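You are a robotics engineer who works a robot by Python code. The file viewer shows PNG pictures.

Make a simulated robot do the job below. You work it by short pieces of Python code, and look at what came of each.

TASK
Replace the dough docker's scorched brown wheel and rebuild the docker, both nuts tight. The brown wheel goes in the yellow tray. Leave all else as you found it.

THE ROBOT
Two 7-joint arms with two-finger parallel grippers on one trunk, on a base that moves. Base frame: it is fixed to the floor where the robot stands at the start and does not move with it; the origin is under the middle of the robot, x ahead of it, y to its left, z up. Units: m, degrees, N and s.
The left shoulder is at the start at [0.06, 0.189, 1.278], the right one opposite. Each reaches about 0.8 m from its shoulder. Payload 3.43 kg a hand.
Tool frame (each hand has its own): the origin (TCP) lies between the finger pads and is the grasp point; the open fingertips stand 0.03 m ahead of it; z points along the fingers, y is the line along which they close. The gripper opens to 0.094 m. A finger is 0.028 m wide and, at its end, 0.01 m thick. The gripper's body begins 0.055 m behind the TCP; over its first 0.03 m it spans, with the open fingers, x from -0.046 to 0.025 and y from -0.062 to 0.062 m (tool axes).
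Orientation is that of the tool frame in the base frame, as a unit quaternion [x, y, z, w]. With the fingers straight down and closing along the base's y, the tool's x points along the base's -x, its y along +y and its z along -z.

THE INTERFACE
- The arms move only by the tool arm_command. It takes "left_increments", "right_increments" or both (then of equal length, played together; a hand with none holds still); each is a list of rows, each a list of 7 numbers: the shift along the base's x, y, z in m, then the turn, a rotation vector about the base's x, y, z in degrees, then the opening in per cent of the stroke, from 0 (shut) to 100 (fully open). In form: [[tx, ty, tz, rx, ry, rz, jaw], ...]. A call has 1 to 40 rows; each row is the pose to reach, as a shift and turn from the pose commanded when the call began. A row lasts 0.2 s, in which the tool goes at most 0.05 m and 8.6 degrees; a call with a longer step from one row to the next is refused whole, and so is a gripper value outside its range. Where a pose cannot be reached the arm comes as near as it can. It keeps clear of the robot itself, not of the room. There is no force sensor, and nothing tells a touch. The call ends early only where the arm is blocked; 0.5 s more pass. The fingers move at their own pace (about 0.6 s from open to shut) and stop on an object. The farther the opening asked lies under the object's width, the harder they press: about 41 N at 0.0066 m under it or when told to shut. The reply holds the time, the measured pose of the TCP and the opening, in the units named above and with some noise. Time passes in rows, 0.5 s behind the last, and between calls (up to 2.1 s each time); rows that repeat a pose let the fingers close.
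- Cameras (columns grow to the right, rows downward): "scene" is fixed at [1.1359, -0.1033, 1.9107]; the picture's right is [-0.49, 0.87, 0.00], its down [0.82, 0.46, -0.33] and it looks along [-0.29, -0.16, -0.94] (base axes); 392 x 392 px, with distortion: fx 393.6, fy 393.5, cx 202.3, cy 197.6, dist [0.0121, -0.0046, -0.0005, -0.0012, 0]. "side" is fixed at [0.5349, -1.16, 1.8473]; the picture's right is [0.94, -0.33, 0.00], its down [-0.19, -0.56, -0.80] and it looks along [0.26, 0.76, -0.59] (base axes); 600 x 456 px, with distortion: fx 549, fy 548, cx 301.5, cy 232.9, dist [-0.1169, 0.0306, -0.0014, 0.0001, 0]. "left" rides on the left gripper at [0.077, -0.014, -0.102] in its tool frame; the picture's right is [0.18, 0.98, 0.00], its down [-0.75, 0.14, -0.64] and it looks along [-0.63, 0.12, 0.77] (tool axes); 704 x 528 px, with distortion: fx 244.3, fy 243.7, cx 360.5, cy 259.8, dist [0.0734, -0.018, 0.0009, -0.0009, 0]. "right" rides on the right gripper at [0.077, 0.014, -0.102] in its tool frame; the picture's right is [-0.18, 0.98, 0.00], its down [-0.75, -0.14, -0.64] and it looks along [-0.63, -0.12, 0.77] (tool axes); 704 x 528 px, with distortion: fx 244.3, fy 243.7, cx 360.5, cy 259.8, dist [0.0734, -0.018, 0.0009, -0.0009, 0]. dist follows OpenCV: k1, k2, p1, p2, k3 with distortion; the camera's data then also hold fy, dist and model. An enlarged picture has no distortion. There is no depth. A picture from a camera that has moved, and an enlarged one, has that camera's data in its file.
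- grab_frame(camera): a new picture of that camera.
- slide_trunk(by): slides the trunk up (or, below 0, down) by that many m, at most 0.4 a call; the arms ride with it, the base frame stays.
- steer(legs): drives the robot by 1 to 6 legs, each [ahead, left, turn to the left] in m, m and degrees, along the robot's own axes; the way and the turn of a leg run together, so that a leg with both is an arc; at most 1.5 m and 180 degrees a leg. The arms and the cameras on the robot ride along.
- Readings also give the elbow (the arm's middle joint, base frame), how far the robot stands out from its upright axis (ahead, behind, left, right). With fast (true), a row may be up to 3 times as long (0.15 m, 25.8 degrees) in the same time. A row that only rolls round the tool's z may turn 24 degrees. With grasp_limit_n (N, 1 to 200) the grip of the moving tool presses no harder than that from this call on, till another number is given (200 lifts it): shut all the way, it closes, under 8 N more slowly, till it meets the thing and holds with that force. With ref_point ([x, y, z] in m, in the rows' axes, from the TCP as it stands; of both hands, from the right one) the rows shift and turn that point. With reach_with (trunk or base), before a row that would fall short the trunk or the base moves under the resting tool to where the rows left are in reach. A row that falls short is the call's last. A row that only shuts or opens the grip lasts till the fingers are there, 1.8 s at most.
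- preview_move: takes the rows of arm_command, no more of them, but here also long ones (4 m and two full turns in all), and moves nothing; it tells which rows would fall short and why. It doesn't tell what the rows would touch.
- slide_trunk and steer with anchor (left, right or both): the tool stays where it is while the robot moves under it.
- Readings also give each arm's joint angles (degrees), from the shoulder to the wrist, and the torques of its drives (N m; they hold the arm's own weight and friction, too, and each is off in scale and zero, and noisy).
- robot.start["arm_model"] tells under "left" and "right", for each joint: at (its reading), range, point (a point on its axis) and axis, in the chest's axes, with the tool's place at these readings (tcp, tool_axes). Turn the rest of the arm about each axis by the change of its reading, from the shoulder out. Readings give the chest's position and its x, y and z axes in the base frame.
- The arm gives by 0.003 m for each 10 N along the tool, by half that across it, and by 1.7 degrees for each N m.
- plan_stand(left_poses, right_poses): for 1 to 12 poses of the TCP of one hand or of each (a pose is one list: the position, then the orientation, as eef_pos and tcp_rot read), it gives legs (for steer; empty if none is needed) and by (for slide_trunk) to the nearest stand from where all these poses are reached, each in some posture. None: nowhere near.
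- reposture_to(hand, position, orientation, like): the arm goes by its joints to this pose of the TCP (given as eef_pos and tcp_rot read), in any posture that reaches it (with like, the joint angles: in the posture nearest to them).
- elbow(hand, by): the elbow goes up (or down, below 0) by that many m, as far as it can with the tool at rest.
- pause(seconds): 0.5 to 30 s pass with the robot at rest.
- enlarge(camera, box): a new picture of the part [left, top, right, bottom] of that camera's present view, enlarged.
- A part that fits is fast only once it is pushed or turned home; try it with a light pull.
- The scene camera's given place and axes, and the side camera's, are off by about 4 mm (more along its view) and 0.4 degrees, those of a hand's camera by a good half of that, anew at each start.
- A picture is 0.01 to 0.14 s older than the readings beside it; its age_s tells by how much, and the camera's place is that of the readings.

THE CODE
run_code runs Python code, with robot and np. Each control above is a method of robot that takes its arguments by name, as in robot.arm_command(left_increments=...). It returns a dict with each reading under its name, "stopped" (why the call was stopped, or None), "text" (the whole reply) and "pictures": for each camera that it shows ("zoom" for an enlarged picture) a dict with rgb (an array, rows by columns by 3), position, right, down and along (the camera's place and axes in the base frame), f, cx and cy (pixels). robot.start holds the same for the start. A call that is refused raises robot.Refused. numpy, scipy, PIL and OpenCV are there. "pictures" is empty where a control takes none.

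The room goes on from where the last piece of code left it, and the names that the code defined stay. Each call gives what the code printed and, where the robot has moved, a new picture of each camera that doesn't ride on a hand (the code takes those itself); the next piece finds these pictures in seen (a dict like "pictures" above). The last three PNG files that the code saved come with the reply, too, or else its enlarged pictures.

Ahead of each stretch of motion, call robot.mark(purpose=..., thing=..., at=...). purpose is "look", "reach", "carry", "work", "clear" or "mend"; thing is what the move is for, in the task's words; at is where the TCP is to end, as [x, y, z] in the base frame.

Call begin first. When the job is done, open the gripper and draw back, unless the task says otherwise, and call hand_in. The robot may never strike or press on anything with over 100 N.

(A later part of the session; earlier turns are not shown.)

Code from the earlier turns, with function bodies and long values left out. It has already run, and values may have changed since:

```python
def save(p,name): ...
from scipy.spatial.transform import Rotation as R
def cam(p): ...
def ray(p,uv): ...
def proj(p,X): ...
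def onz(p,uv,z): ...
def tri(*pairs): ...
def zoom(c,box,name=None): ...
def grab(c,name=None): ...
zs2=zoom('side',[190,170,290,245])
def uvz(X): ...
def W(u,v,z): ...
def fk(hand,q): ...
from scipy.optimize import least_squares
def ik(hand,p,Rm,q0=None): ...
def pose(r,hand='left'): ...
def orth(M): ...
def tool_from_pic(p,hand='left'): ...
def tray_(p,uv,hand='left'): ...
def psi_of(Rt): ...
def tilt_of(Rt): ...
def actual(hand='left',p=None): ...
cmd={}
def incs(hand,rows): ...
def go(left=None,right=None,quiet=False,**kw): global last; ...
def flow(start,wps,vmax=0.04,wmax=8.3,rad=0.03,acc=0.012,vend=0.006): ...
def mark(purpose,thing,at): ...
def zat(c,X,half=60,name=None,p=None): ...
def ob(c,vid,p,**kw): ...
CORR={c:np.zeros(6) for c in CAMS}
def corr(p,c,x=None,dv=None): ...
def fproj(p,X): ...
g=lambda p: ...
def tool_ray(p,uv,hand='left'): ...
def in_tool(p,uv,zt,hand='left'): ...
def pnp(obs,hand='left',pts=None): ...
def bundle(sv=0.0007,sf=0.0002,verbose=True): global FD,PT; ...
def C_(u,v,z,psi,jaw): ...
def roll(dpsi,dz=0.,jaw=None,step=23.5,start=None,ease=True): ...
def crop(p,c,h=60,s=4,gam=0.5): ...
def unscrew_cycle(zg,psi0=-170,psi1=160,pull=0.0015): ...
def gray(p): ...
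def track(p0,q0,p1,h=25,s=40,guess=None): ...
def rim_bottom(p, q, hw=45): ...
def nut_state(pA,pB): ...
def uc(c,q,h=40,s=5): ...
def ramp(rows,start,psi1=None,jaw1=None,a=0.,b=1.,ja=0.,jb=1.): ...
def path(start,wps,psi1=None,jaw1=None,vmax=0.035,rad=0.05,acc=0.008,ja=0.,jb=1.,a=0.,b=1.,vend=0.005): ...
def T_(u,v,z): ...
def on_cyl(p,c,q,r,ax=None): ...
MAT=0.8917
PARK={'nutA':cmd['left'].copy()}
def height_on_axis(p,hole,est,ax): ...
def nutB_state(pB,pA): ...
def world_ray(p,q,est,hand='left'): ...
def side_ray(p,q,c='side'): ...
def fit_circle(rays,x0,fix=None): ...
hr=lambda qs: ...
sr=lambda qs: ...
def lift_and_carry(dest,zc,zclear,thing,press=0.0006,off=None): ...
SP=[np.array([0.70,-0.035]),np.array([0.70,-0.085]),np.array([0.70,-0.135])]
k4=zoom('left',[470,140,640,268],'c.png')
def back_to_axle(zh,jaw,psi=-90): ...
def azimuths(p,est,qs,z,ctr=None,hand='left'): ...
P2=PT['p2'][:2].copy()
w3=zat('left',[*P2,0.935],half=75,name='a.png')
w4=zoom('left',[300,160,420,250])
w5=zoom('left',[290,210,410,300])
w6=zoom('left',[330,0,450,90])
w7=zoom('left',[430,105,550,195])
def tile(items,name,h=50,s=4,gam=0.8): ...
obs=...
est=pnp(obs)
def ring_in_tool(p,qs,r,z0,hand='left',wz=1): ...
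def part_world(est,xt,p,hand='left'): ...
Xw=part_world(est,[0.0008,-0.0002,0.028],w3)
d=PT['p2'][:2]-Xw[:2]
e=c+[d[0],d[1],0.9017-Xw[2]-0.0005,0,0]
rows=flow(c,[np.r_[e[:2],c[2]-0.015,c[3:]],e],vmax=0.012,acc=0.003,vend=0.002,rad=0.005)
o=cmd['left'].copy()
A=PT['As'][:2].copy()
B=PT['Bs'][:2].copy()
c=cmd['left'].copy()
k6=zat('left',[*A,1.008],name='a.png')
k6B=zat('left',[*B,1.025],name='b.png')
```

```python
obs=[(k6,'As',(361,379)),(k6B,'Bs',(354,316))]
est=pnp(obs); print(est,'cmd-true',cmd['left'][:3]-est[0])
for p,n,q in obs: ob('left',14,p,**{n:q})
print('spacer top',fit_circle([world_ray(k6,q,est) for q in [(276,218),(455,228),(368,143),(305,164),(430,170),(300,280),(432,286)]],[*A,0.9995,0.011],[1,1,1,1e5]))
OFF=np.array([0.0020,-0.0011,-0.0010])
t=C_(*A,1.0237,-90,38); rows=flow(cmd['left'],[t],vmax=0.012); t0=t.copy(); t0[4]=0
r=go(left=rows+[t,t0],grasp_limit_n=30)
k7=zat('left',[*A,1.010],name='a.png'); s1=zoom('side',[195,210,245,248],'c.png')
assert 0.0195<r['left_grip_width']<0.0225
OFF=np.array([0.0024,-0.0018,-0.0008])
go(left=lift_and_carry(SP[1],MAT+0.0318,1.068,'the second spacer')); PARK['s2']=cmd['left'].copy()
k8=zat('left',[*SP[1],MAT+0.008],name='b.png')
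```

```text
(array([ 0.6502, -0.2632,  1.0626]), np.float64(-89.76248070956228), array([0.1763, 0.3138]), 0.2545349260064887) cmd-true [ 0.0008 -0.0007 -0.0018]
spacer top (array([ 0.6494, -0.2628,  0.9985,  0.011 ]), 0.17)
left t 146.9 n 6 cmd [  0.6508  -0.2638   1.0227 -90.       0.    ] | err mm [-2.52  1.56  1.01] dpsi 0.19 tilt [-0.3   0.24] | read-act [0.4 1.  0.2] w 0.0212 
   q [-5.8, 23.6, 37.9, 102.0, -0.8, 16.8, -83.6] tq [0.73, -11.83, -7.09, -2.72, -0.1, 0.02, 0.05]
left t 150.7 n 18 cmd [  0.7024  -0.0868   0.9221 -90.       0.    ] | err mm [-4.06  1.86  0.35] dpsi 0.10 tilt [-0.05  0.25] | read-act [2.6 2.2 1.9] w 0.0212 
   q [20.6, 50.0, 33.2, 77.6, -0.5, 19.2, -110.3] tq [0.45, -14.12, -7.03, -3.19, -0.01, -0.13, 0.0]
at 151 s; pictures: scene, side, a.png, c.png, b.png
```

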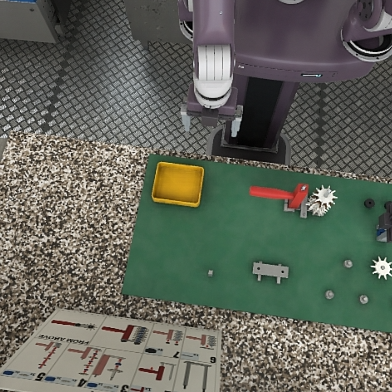

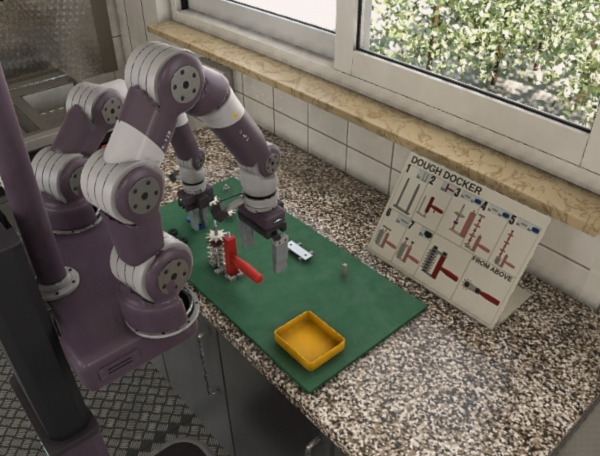

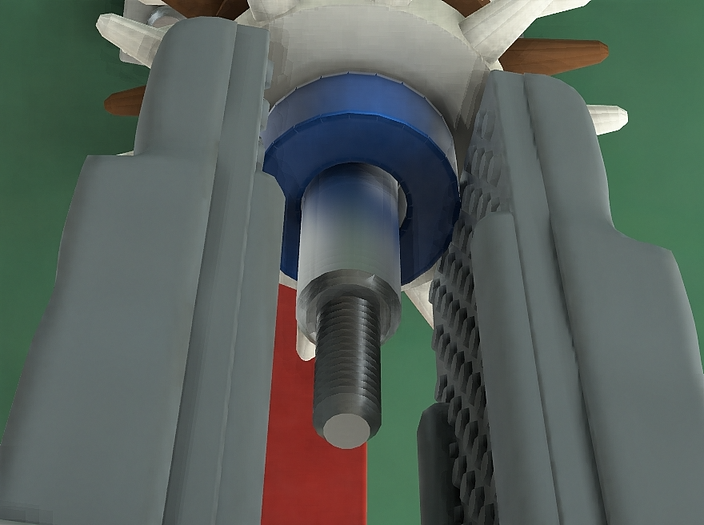

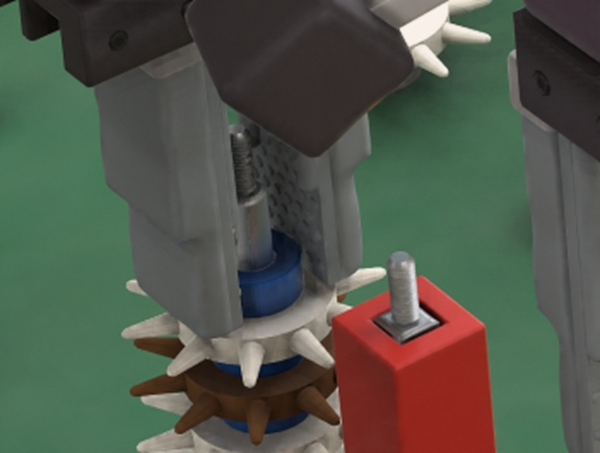

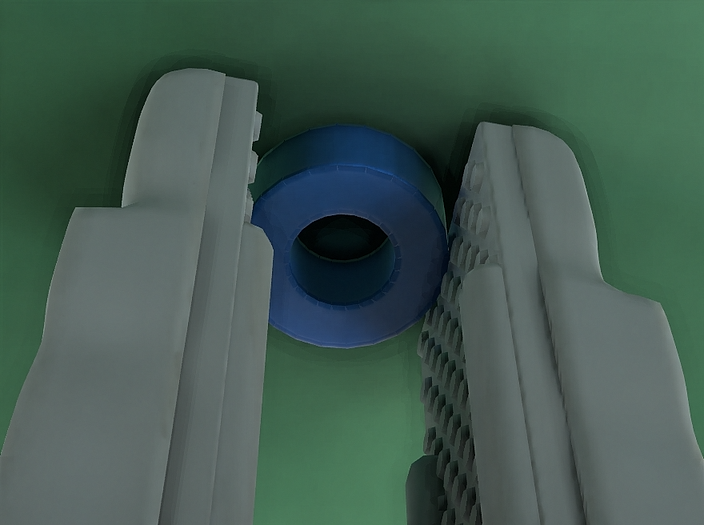

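```python
mark('clear',"the second spacer",[*SP[1],0.96])
o=cmd['left'].copy(); o[4]=38
go(left=[o],quiet=True)
s2_rest=zat('left',[*SP[1],MAT+0.008],name='c.png')
OFF=np.array([0.0020,-0.0011,-0.0012])
mark('reach',"the second white wheel",[*A,1.012])
c=cmd['left'].copy()
go(left=path(c,[[c[0],c[1],1.088],T_(*A,1.088),T_(*A,1.058)],jaw1=74,rad=[0.08,0.02],ja=0.25,jb=0.8))
w9=zat('left',[*A,1.003],half=66,name='a.png'); w9B=zat('left',[*B,1.025],name='b.png')
```

```text
left t 155.0 n 13 cmd [  0.6508  -0.2638   1.0568 -90.      74.    ] | err mm [-3.09  1.72 -0.37] dpsi 0.18 tilt [ 0.   -0.09] | read-act [1.  0.7 0.5] w 0.0701 
   q [-5.9, 20.9, 31.8, 107.5, 0.4, 19.7, -84.6] tq [0.23, -11.23, -6.97, -3.19, 0.02, 0.17, 0.04]
at 155 s; pictures: scene, side, c.png, a.png, b.png
```

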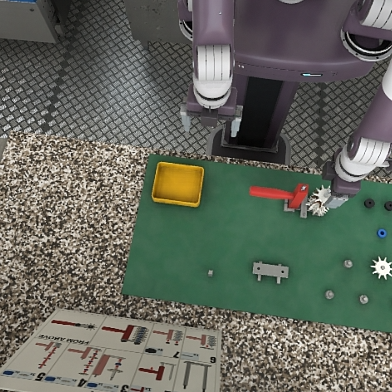

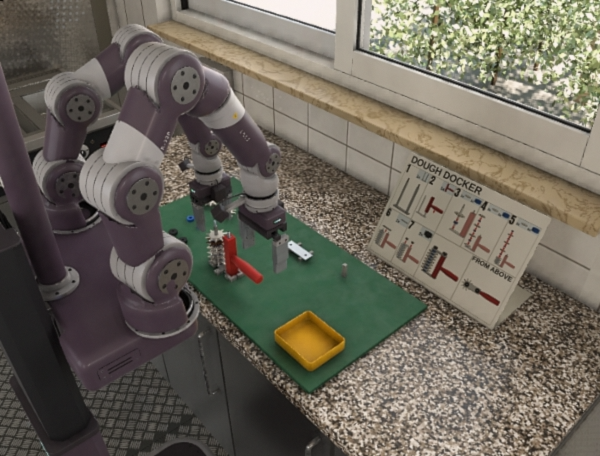

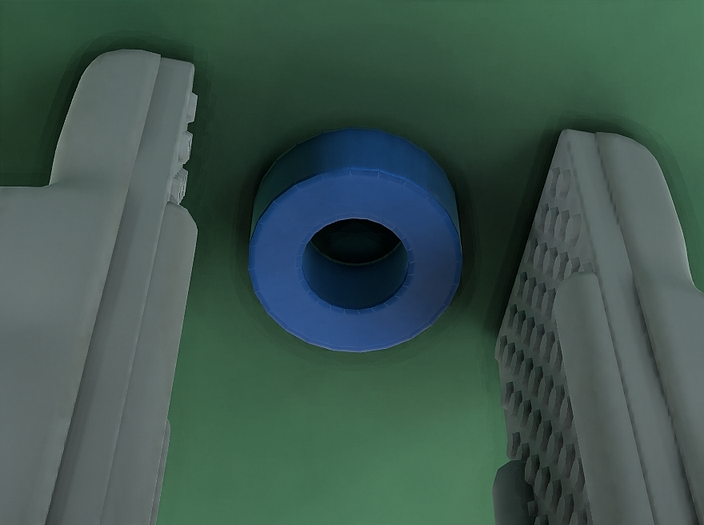

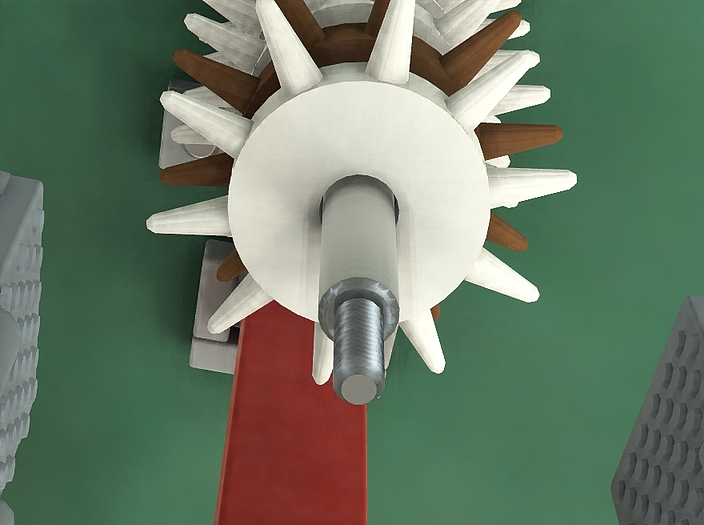

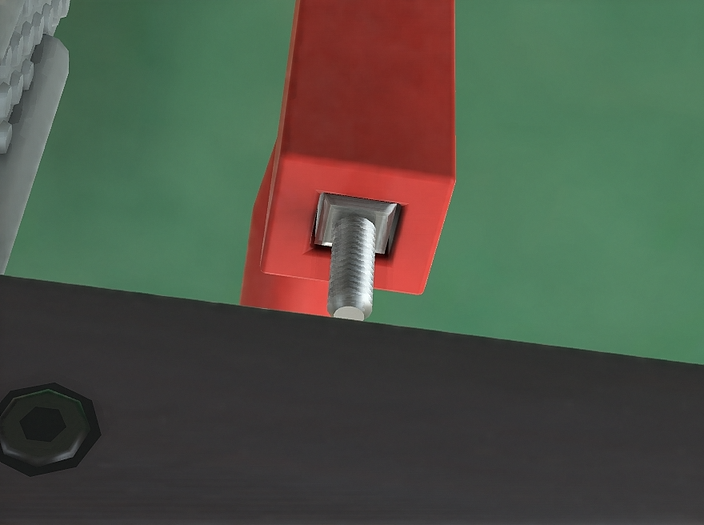

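```python
obs=[(w9,'As',(359,388.5)),(w9B,'Bs',(349,317))]
est=pnp(obs); print(est,'cmd-true',cmd['left'][:3]-est[0])
ctr,dv=azimuths(w9,est,[(148,224),(162,96),(535,54),(575,179),(536,295),(439,371),(320,383),(211,330)],0.9875)
print('brown:'); azimuths(w9,est,[(162,176),(176,55),(517,15),(561,133),(526,246),(220,277)],0.9715)
assert abs(dv)<4 and est[3]<1.5
OFF=np.array([0.0020,-0.0012,-0.0008])
t=C_(*A,1.0115,-90+dv,74); rows=flow(cmd['left'],[t],vmax=0.014); t0=t.copy(); t0[4]=0
r=go(left=rows+[t,t0],grasp_limit_n=20)
w10=zat('left',[*A,1.0],half=75,name='a.png'); s1=zoom('side',[195,215,245,253],'c.png')
assert 0.055<r['left_grip_width']<0.058
P1=PT['p1'][:2].copy(); OFF=np.array([0.0024,-0.0018,-0.0003])
mark('carry','the second white wheel',[*P1,0.930]); c=cmd['left'].copy()
go(left=path(c,[[c[0],c[1],1.085],T_(*P1,1.085),T_(*P1,0.985)],psi1=-90,rad=[0.018,0.06],acc=0.006,vend=0.003))
w11=zoom('left',[300,160,420,250],'b.png'); w11f=grab('left')
```

```text
(array([ 0.648 , -0.2627,  1.0566]), np.float64(-89.6785547326148), array([ 0.0039, -0.1074]), 0.9426649127552919) cmd-true [ 0.0028 -0.0011  0.0002]
centre [ 0.649 -0.262] r 0.0298 turn from square [-0.4 -0.3 -1.4 -0.8 -0.2 -0.8 -0.2 -0.2] mean -0.53
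brown:
centre [ 0.6491 -0.2622] r 0.0296 turn from square [-0.8 -0.4 -0.2 -0.4 -0.2 -0.8] mean -0.47
left t 157.1 n 6 cmd [  0.6508  -0.2639   1.0107 -90.5297   0.    ] | err mm [-2.78  0.84  1.09] dpsi 0.20 tilt [ 0.24 -0.02] | read-act [-0.6  2.4  1.2] w 0.0563 
   q [-5.7, 27.5, 34.8, 103.9, 0.3, 13.5, -85.1] tq [0.68, -11.01, -6.14, -2.45, -0.03, 0.16, 0.02]
left t 160.4 n 14 cmd [  0.7967  -0.1752   0.9847 -90.       0.    ] | err mm [-4.35  1.    0.89] dpsi 0.18 tilt [-0.13 -0.09] | read-act [0.2 1.9 1.5] w 0.0563 
   q [6.7, 53.6, 20.4, 70.5, 0.2, 35.4, -96.9] tq [0.56, -17.39, -8.28, -3.85, 0.04, 0.06, 0.01]
at 160 s; pictures: scene, side, a.png, c.png, b.png
```

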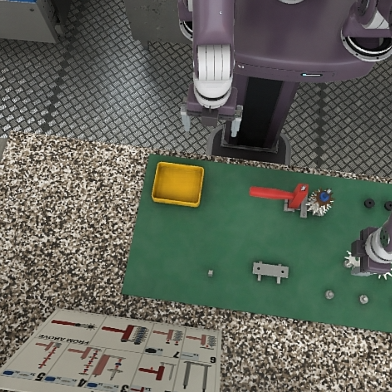

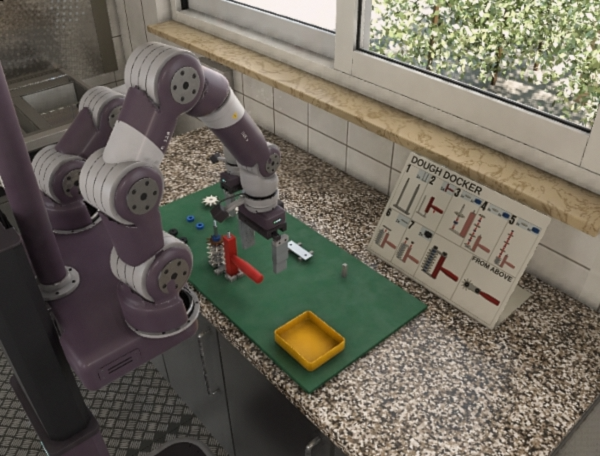

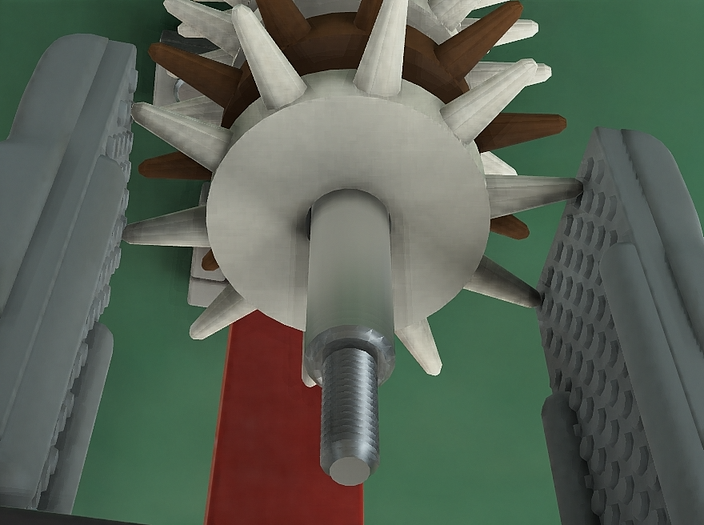

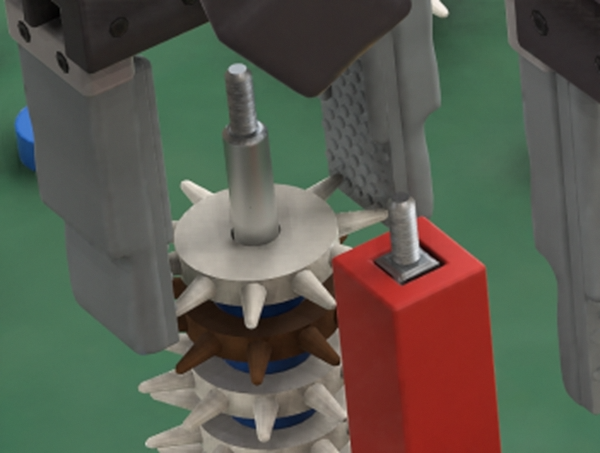

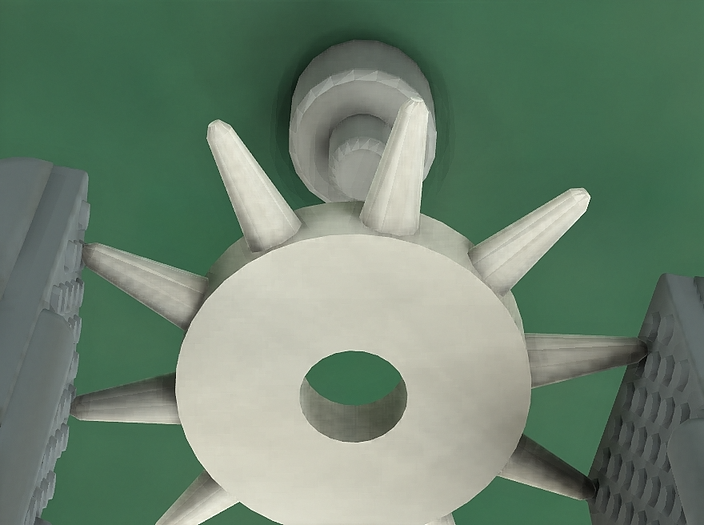

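```python
qp,m=track(w4,(350,170),w11,(20,22),30); qp=qp+np.array(uc((359,187),(203,152),50,4))-[350,170]; print(qp,m)
est=pnp([(w11,'p1',qp)]); print(est,'cmd-true',cmd['left'][:3]-est[0])
hub=ring_in_tool(w11,[(176,385),(531,395),(358,234),(222,281),(490,290),(225,490),(490,488)],0.0178,0.020); print('hub',hub)
hole=ring_in_tool(w11,[(300,397),(407,397),(354,351),(353,442)],0.0054,0.0203,wz=1e5); print('hole',hole)
Xw=part_world(est,[hole[0][0],hole[0][1],0.0282],w11); d=PT['p1'][:2]-Xw[:2]; print(Xw,d)
assert np.abs(d).max()<0.003 and m>0.6
c=cmd['left'].copy(); e=c+[d[0],d[1],0,0,0]; e[2]=0.9292
rows=flow(c,[np.r_[e[:2],c[2]-0.015,c[3:]],e],vmax=0.012,acc=0.003,vend=0.002,rad=0.005)
go(left=rows); PARK['w6']=cmd['left'].copy()
w12=zat('left',[*P1,0.91],half=75,name='a.png')
```

```text
[356.6599 185.6718] 0.7604646682739258
(array([ 0.7941, -0.1716,  0.9845]), np.float64(-89.81582783399729), array([-0.1047, -0.0493]), 0.3653245367325786) cmd-true [ 0.0027 -0.0037  0.0002]
hub (array([-0.0002, -0.0002,  0.02  ,  0.0178]), 0.15)
hole (array([-0.0003, -0.0002,  0.0203,  0.0054]), 0.04)
[ 0.7938 -0.1719  0.9563] [ 0.0005 -0.0015]
left t 162.3 n 8 cmd [  0.7973  -0.1767   0.9292 -90.       0.    ] | err mm [-2.11  3.15  2.66] dpsi 0.21 tilt [ 0.08 -0.03] | read-act [-0.9  0.2 -0.3] w 0.0563 
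   q [6.5, 62.4, 20.5, 64.6, 0.1, 32.4, -96.7] tq [-0.94, -13.74, -6.72, -3.57, 0.36, -0.12, 0.0]
at 162 s; pictures: scene, side, a.png
```

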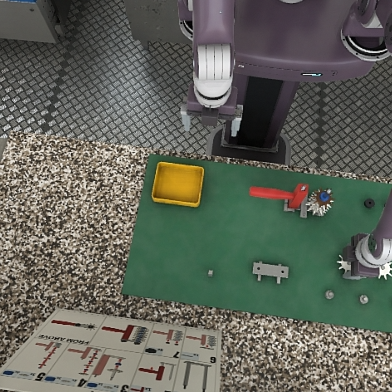

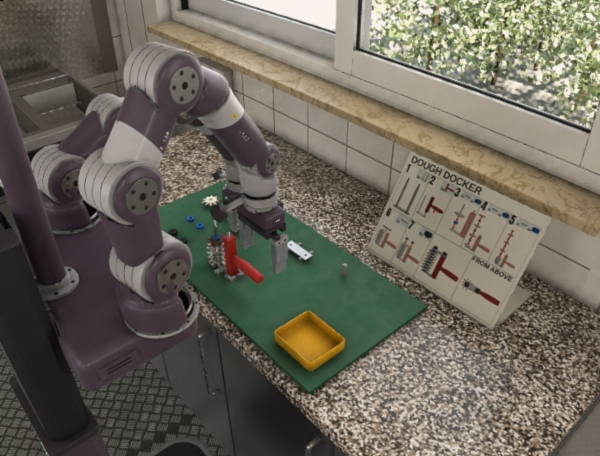

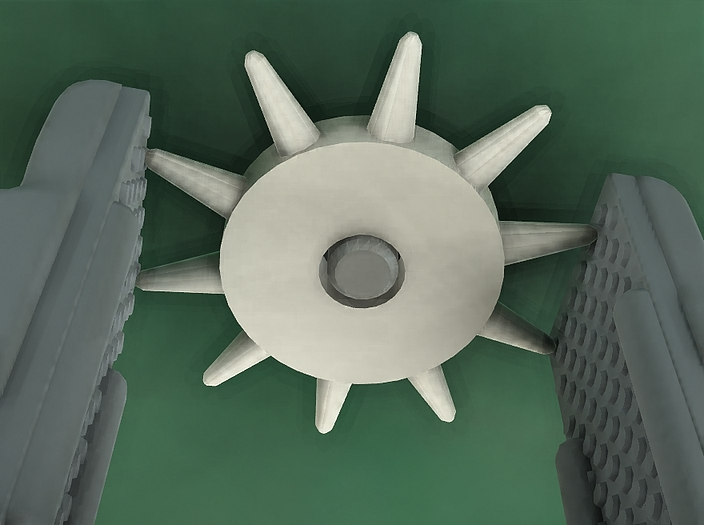

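```python
mark('clear',"the second white wheel",[*P1,0.96])
o=cmd['left'].copy(); o[4]=72
go(left=[o],quiet=True)
w6_rest=zat('left',[*P1,0.91],half=75,name='c.png')
OFF=np.array([0.0021,-0.0012,-0.0010])
mark('reach',"the third spacer",[*A,1.008])
c=cmd['left'].copy()
go(left=path(c,[[c[0],c[1],1.088],T_(*A,1.088),T_(*A,1.062)],jaw1=38,rad=[0.06,0.02],ja=0.4,jb=0.8))
k9=zat('left',[*A,1.003],name='a.png'); k9B=zat('left',[*B,1.025],name='b.png')
```

```text
left t 166.3 n 13 cmd [  0.6509  -0.2639   1.061  -90.      38.    ] | err mm [-2.69  0.97  1.77] dpsi 0.32 tilt [0.01 0.32] | read-act [0.2 1.1 0.6] w 0.0357 
   q [-6.0, 19.1, 32.9, 106.7, -0.8, 21.3, -83.2] tq [0.76, -10.71, -6.94, -3.13, 0.09, 0.05, -0.04]
at 166 s; pictures: scene, side, c.png, a.png, b.png
```

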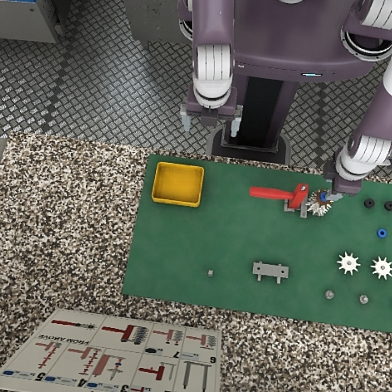

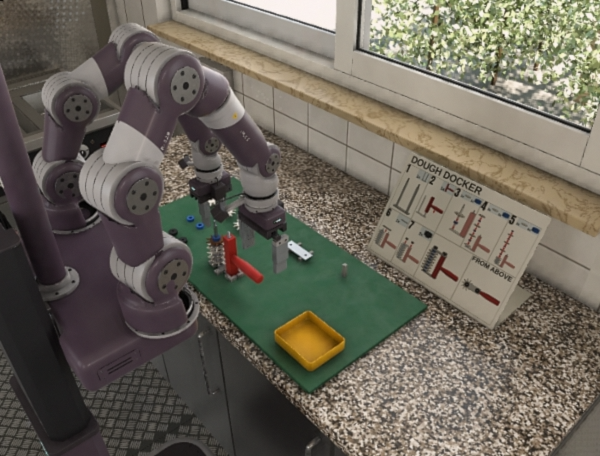

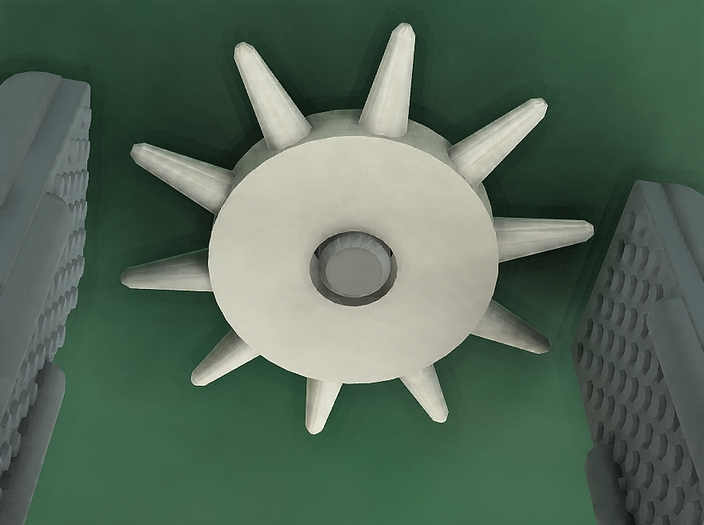

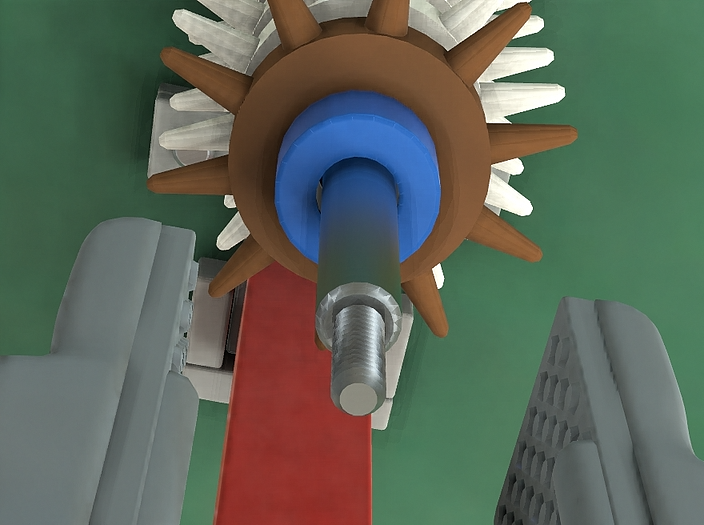

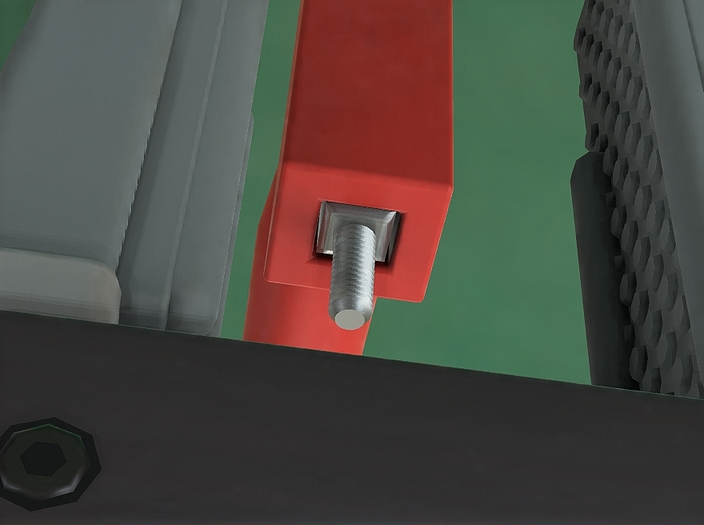

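```python
obs=[(k9,'As',(358.5,399)),(k9B,'Bs',(350,320))]
est=pnp(obs); print(est,'cmd-true',cmd['left'][:3]-est[0])
for p,n,q in obs: ob('left',15,p,**{n:q})
print('spacer top',fit_circle([world_ray(k9,q,est) for q in [(275,188),(440,195),(360,114),(300,135),(417,139),(297,245),(418,250)]],[*A,0.9835,0.011],[1,1,1,1e5]))
OFF=np.array([0.0021,-0.0012,-0.0010])
t=C_(*A,1.0077,-90,38); rows=flow(cmd['left'],[t],vmax=0.014); t0=t.copy(); t0[4]=0
r=go(left=rows+[t,t0],grasp_limit_n=30)
k10=zat('left',[*A,1.0],name='a.png'); s1=zoom('side',[195,215,245,253],'c.png')
assert 0.0195<r['left_grip_width']<0.0225
OFF=np.array([0.0024,-0.0018,-0.0008])
go(left=lift_and_carry(SP[2],MAT+0.0318,1.068,'the third spacer')); PARK['s3']=cmd['left'].copy()
k11=zat('left',[*SP[2],MAT+0.008],name='b.png')
```

```text
(array([ 0.6484, -0.2623,  1.0631]), np.float64(-89.71545231517213), array([0.0096, 0.3099]), 0.3137029281111001) cmd-true [ 0.0025 -0.0016 -0.0021]
spacer top (array([ 0.6489, -0.2632,  0.9817,  0.011 ]), 0.14)
left t 168.9 n 7 cmd [  0.6509  -0.2639   1.0067 -90.       0.    ] | err mm [-2.72  2.1   1.74] dpsi 0.18 tilt [-0.31 -0.01] | read-act [-0.2  0.4 -0.3] w 0.0209 
   q [-5.8, 27.4, 36.5, 102.2, 0.3, 14.1, -84.4] tq [0.56, -12.54, -6.26, -1.89, -0.08, 0.13, 0.03]
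left t 172.5 n 17 cmd [  0.7024  -0.1368   0.9221 -90.       0.    ] | err mm [-1.62  4.16  1.66] dpsi -0.03 tilt [-0.07  0.02] | read-act [-0.7 -2.4 -0.3] w 0.0209 
   q [13.9, 49.1, 32.9, 81.8, -0.2, 16.3, -104.1] tq [0.54, -15.59, -6.88, -2.33, 0.04, -0.05, 0.0]
at 173 s; pictures: scene, side, a.png, c.png, b.png
```

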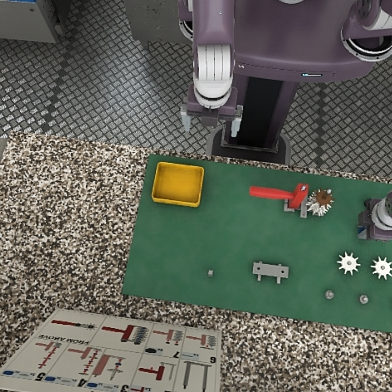

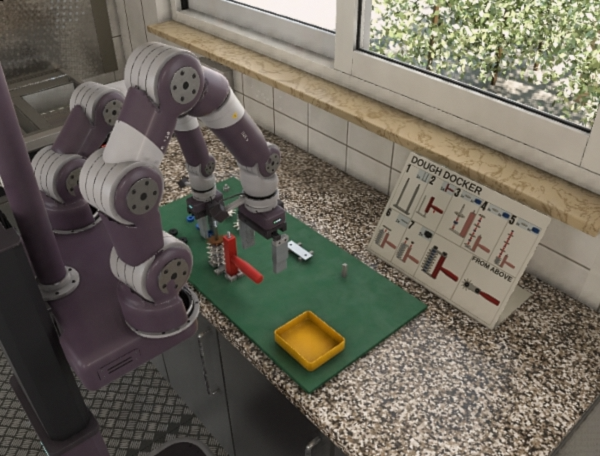

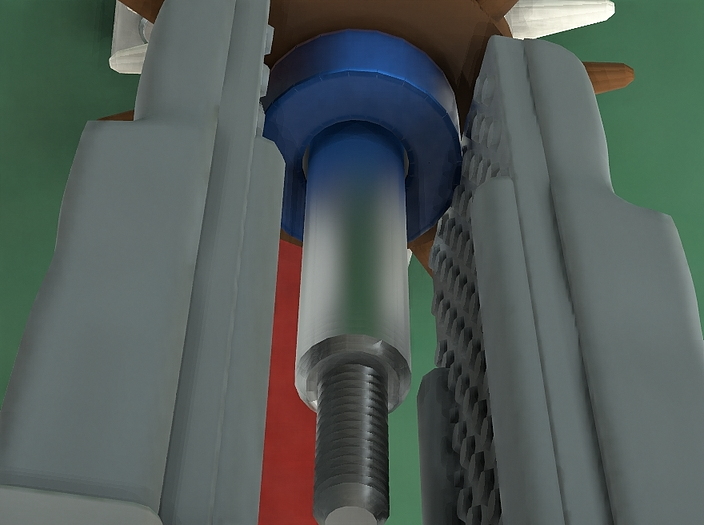

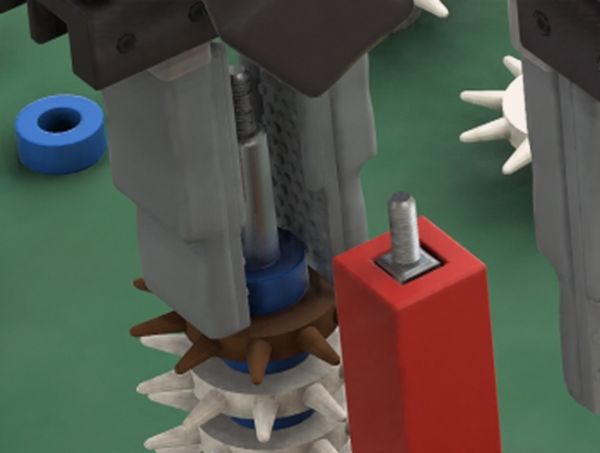

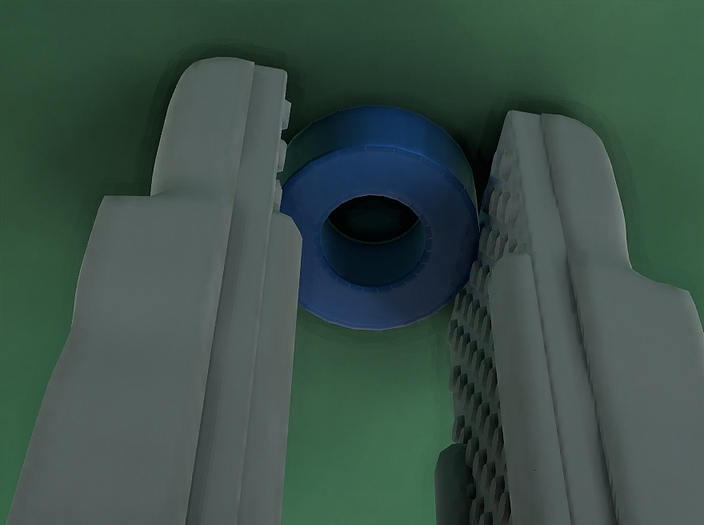

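```python
mark('clear',"the third spacer",[*SP[2],0.96])
o=cmd['left'].copy(); o[4]=38
go(left=[o],quiet=True)
s3_rest=zat('left',[*SP[2],MAT+0.008])
NW=PT['nw'][:2].copy(); OFF=np.array([0.0025,-0.0022,-0.0006])
c=cmd['left'].copy(); cr=cmd['right'].copy()
L=path(c,[[c[0],c[1],0.995],T_(*NW,0.995),T_(*NW,0.962)],jaw1=74,rad=[0.045,0.025],ja=0.35,jb=0.85,vmax=0.025,acc=0.005)
Rr=path(cr,[[*A,1.115],[*A,1.066]],psi1=-90,jaw1=76,rad=0.04,ja=0.2,jb=0.7,vmax=0.03)
print(len(L),len(Rr))
n=max(len(L),len(Rr)); pv=robot.preview_move(left_increments=incs('left',L+[L[-1]]*(n-len(L))),right_increments=incs('right',Rr+[Rr[-1]]*(n-len(Rr))))['text']; print(pv)
assert 'every row is in reach' in pv
mark('reach',"the scorched brown wheel",[*A,0.997])
go(left=L,right=Rr)
r1=zat('right',[*A,0.995],half=85,name='a.png'); r1B=zat('right',[*B,1.025],name='b.png'); nw1=zat('left',[*NW,0.91],half=70,name='c.png')
```

```text
13 15
every row is in reach
left t 177.3 n 15 cmd [  0.7977  -0.0063   0.9614 -90.      74.    ] | err mm [-2.26  1.3   1.71] dpsi 0.14 tilt [-0.03  0.13] | read-act [-1.5  0.9  1.6] w 0.0692 
   q [25.0, 67.2, 14.4, 53.7, -0.2, 44.6, -115.1] tq [0.49, -18.36, -8.92, -4.6, 0.04, 0.07, 0.02]
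right t 177.3 n 15 cmd [  0.6488  -0.2627   1.066  -90.      76.    ] | err mm [-1.15 -0.06  1.59] dpsi -0.08 tilt [-0.15  0.03] | read-act [ 0.7  0.  -0.9] w 0.071 
   q [-46.4, 40.0, 24.6, 72.0, 0.1, 43.3, 136.6] tq [-0.07, -9.93, -6.72, -5.66, 0.0, 0.05, 0.02]
at 177 s; pictures: scene, side, a.png, b.png, c.png
```

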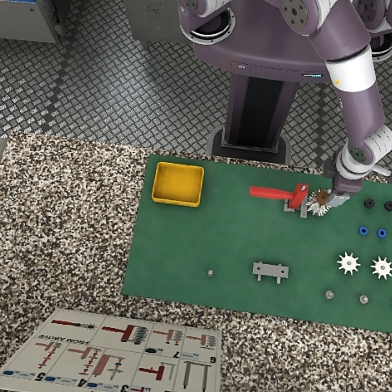

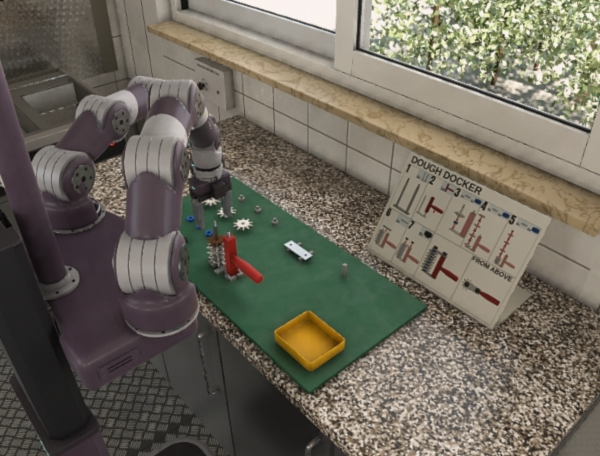

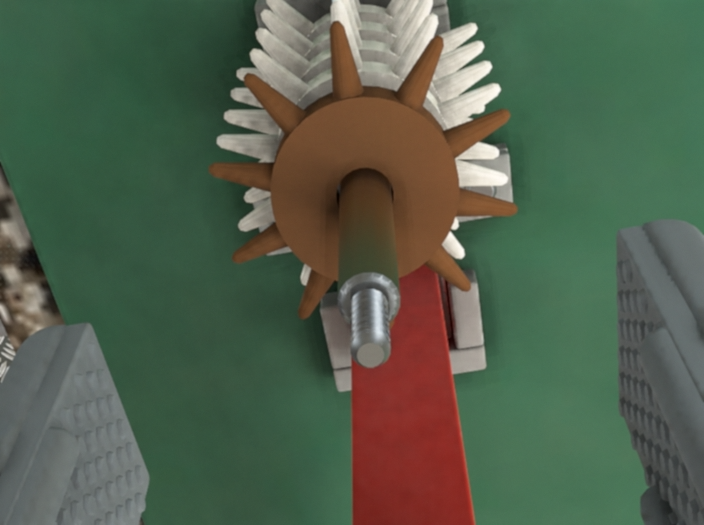

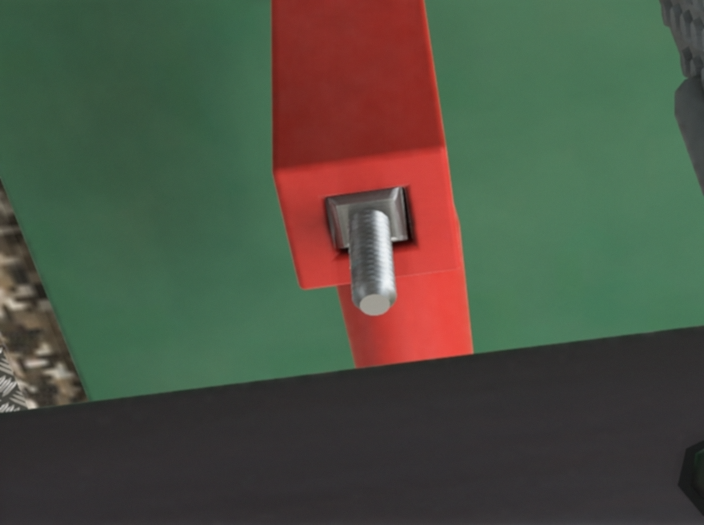

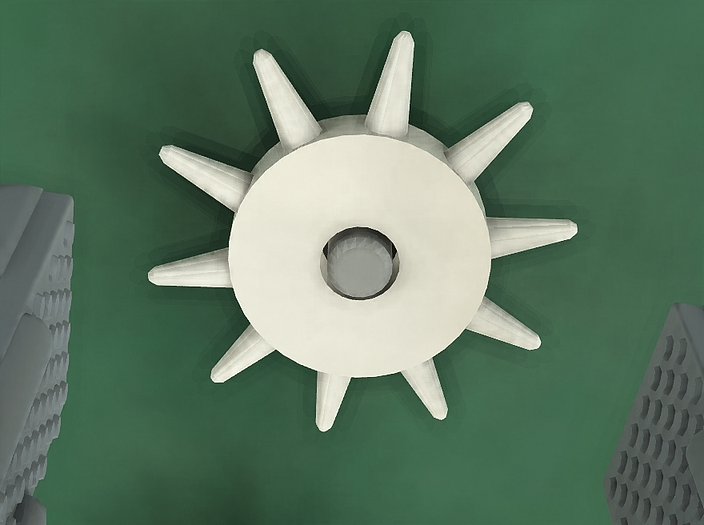

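```python
FR=[((91,324),(1,-1)),((149,479),(-1,-1)),((618,232),(1,1)),((620,410),(-1,1))]
tipsB=[(214,171),(247,77),(337,25),(439,39),(507,114),(515,211),(468,288),(303,316),(236,259)]
P_,Rt_=tool_from_pic(r1,'right')
def f(x):
    cc=x[:6]*1e-3; res=[]
    for q,(sx,sy) in FR:
        res+=list((fproj(corr(r1,'right',cc),P_+Rt_@np.array([sx*0.014,sy*(0.0355+0.0009),0.03]))-q)/2)
    dv=x[6:9]*1e-3; c2=cc+np.r_[0,0,0,x[9:12]*1e-3]
    for p,n,q in [(r1,'As',(370,354)),(r1B,'Bs',(374.5,304))]: res+=list(fproj(corr(p,'right',c2,dv),W(*PT[n]))-q)
    for q in tipsB:
        X=uvz(onz(corr(r1,'right',c2,dv),q,0.9713)); res.append((np.linalg.norm(X[:2]-A-[0,0.0003])-0.0297)/0.0004)
    return np.r_[res,x[:3]/[1.7,1.7,2.8],x[3:6]/2.8,x[6:9]/0.8,x[9:12]/1.5]
s=least_squares(f,np.zeros(12)); print(s.x.round(2),s.fun.round(1)); CORR['right']=s.x[:6]*1e-3
estR=pnp([(r1,'As',(370,354)),(r1B,'Bs',(374.5,304))],'right'); print(estR,'cmd-true',cmd['right'][:3]-estR[0],uvz(P_)+uvz(s.x[6:9]*1e-3))
ctr,dvR=azimuths(r1,estR,tipsB,0.9713,hand='right')
print('stud in right tool',in_tool(r1,(370,354),estR[0][2]-PT['As'][2],'right'))
estL=pnp([(nw1,'nw',(359.5,268))]); print(estL,'cmd-true',cmd['left'][:3]-estL[0])
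ctrL,dvL=azimuths(nw1,estL,[(150,276),(162,150),(259,52),(404,33),(529,105),(575,229),(538,345),(443,417),(324,429),(214,379)],0.9057)
print('hub',ring_in_tool(nw1,[(229,255),(491,258),(360,134),(360,377),(268,165),(455,170),(268,342),(452,343)],0.0178,0.053))
```

```text
[-2.    1.57  3.94 -1.63 -0.68 -2.68  0.26 -0.39 -0.39 -0.2   0.05 -0.44] [-0.6 -0.8  0.7  1.3 -0.3 -0.3 -0.   0.1  0.   0.1  0.2 -0.7 -1.2  0.4 -0.1  0.2 -0.3 -0.3 -0.8 -0.6 -0.5 -1.2  0.9  1.4 -0.6 -0.2 -1.   0.3 -0.5
 -0.5 -0.1  0.  -0.3]
(array([ 0.6478, -0.2632,  1.0672]), np.float64(-90.06484067244449), array([-0.1451,  0.0523]), 0.2341047205268482) cmd-true [ 0.0011  0.0005 -0.0012] [ 0.6478 -0.2632  1.0672]
centre [ 0.6489 -0.2622] r 0.0295 turn from square [ 0.5  0.1 -0.1  0.2  0.  -0.6 -0.1 -0.2 -0. ] mean -0.02
stud in right tool [0.0006 0.0012 0.0326]
(array([ 0.7954, -0.0048,  0.963 ]), np.float64(-89.86145729041155), array([-0.0298,  0.135 ]), 0.020392516647347703) cmd-true [ 0.0022 -0.0015 -0.0016]
centre [ 0.7953 -0.0045] r 0.0299 turn from square [-0.4 -0.4 -0.2  0.3  0.2 -0.3 -0.3 -0.   0.1 -0.1] mean -0.11
hub (array([ 0.0014, -0.0004,  0.0515,  0.0178]), 0.12)
at 177 s; pictures: none, as the robot has not moved
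```

```python
OFFR=np.array([0.0011,0.0003,-0.0010]); OFF=np.array([0.0022,-0.0015,-0.0008])
tR=np.r_[np.array([0.6489,-0.2624,0.9968])+OFFR,-90,76]; tL=C_(0.7953,-0.0041,0.9297,-90.2,74)
Rr=flow(cmd['right'],[tR],vmax=0.014,acc=0.006,vend=0.004); L=flow(cmd['left'],[tL],vmax=0.008,acc=0.004,vend=0.003)
n=max(len(L),len(Rr))+1; L+=[tL]*(n-len(L)); Rr+=[tR]*(n-len(Rr))
r=go(left=L+[np.r_[tL[:4],0]],right=Rr+[np.r_[tR[:4],0]],grasp_limit_n=20); PARK['nw']=cmd['left'].copy()
r2=zat('right',[*A,0.985],half=85,name='a.png'); nw2=zat('left',[*NW,0.91],half=75,name='b.png'); s1=zoom('side',[190,212,250,257],'c.png')
```

```text
left t 180.1 n 9 cmd [  0.7975  -0.0056   0.9289 -90.2      0.    ] | err mm [-1.49  1.79  1.07] dpsi 0.22 tilt [-0.21 -0.09] | read-act [-0.1  1.   0.2] w 0.0565 
   q [25.1, 73.2, 13.5, 49.4, -0.1, 44.0, -115.3] tq [0.31, -18.99, -8.64, -4.5, 0.02, -0.01, 0.05]
right t 180.1 n 9 cmd [  0.65    -0.2621   0.9958 -90.       0.    ] | err mm [-0.68  1.42  2.28] dpsi -0.22 tilt [-0.04 -0.2 ] | read-act [-1.3  0.3 -1.2] w 0.0566 
   q [-46.5, 49.0, 26.4, 67.4, -0.3, 37.2, 137.1] tq [-0.02, -10.3, -6.62, -5.41, 0.07, 0.06, -0.04]
at 180 s; pictures: scene, side, a.png, b.png, c.png
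```

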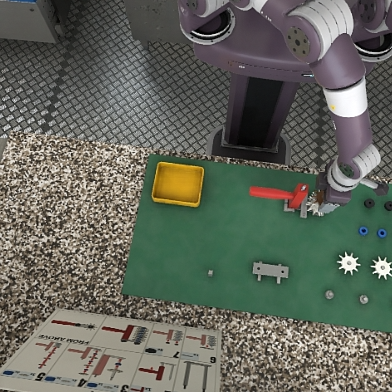

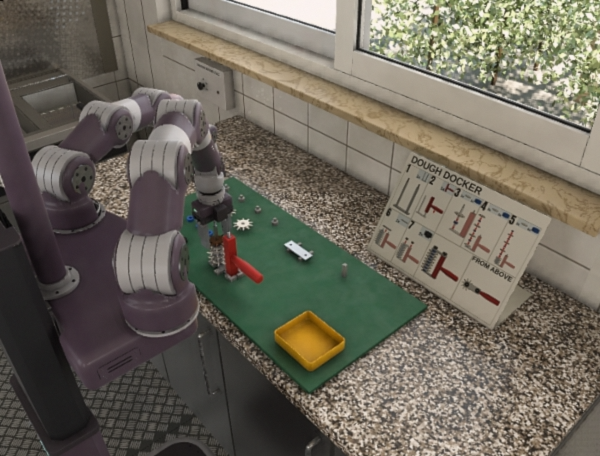

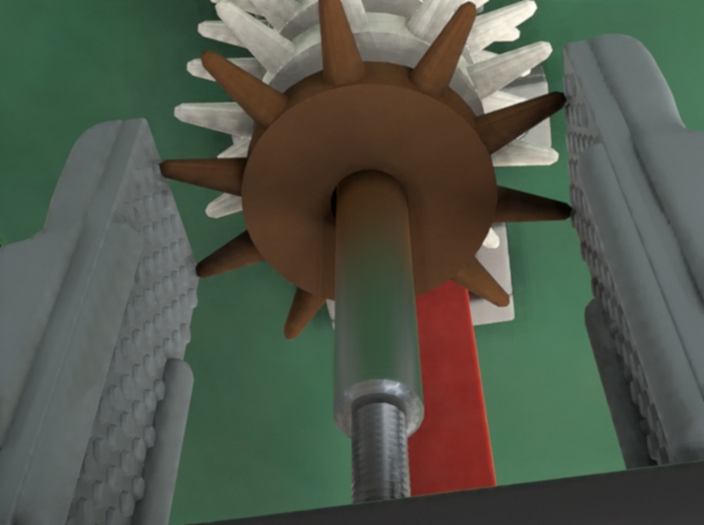

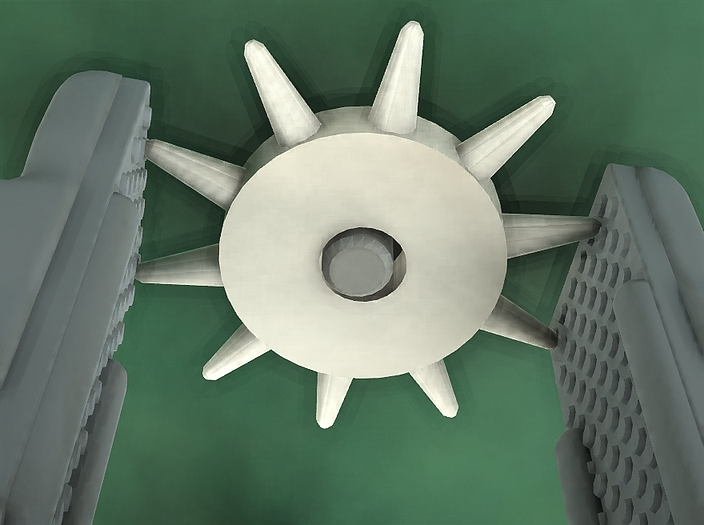

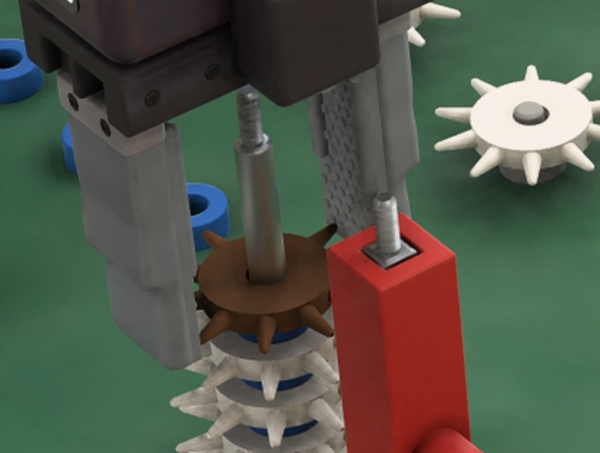

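```python
zt1=zoom('side',[260,300,360,400]); zt2=zoom('scene',[135,140,225,230])
TC=np.array([uvz(tri((corr(zt1,'side'),p),(corr(zt2,'scene'),q))[0]) for p,q in [((143,141),(296,121)),((291,50),(277,276)),((453,178),(75,250)),((302,283),(103,97))]]); print(TC)
TRAY=TC.mean(0)[:2]; print(TRAY)
OFF=np.array([0.0021,-0.0012,-0.0010])
cr=cmd['right'].copy(); c=cmd['left'].copy()
Rr=path(cr,[[cr[0],cr[1],1.092],[*TRAY,1.092],[*TRAY,0.968]],psi1=0,rad=[0.018,0.07],acc=0.006,vend=0.003,a=0.33,b=0.95)
L=path(c,[[c[0],c[1],1.095],T_(*A,1.095),T_(*A,1.072)],psi1=-90,rad=[0.09,0.018],acc=0.006,vend=0.003,a=0.2)
L=[c]*(len(Rr)-len(L)-1)+L+[L[-1]]
print(len(L),len(Rr),'least gap',min(np.linalg.norm(a[:2]-b[:2]) for a,b in zip(L,Rr)))
pv=robot.preview_move(left_increments=incs('left',L),right_increments=incs('right',Rr))['text']; print(pv); assert 'every row is in reach' in pv
mark('carry',"the scorched brown wheel",[*TRAY,0.926])
go(left=L,right=Rr)
r3=grab('right','a.png'); i1=zat('left',[*A,1.025],half=75,name='b.png'); i1B=zat('left',[*B,1.025],name='c.png')
```

```text
[[ 0.5857 -0.5788  0.9222]
 [ 0.6886 -0.5773  0.9188]
 [ 0.6884 -0.7019  0.9212]
 [ 0.5852 -0.702   0.9224]]
[ 0.637 -0.64 ]
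22 22 least gap 0.29588595776075616
every row is in reach
left t 185.6 n 22 cmd [  0.6509  -0.2639   1.071  -90.       0.    ] | err mm [-2.38  2.08  1.66] dpsi 0.01 tilt [-0.27  0.06] | read-act [ 0.3  0.5 -0.8] w 0.0565 
   q [-5.9, 16.9, 34.0, 106.0, 0.1, 23.3, -84.5] tq [0.69, -10.86, -6.89, -3.33, -0.01, 0.02, 0.04]
right t 185.6 n 22 cmd [ 0.637 -0.64   0.968  0.     0.   ] | err mm [-0.52  1.14  0.81] dpsi -0.19 tilt [-0.04  0.12] | read-act [-2.5 -0.8  0.5] w 0.0566 
   q [6.2, 28.3, 46.2, 96.6, 0.6, 8.9, -6.4] tq [-0.12, -7.37, -5.0, -2.4, 0.02, 0.04, -0.01]
at 186 s; pictures: scene, side, a.png, b.png, c.png
```

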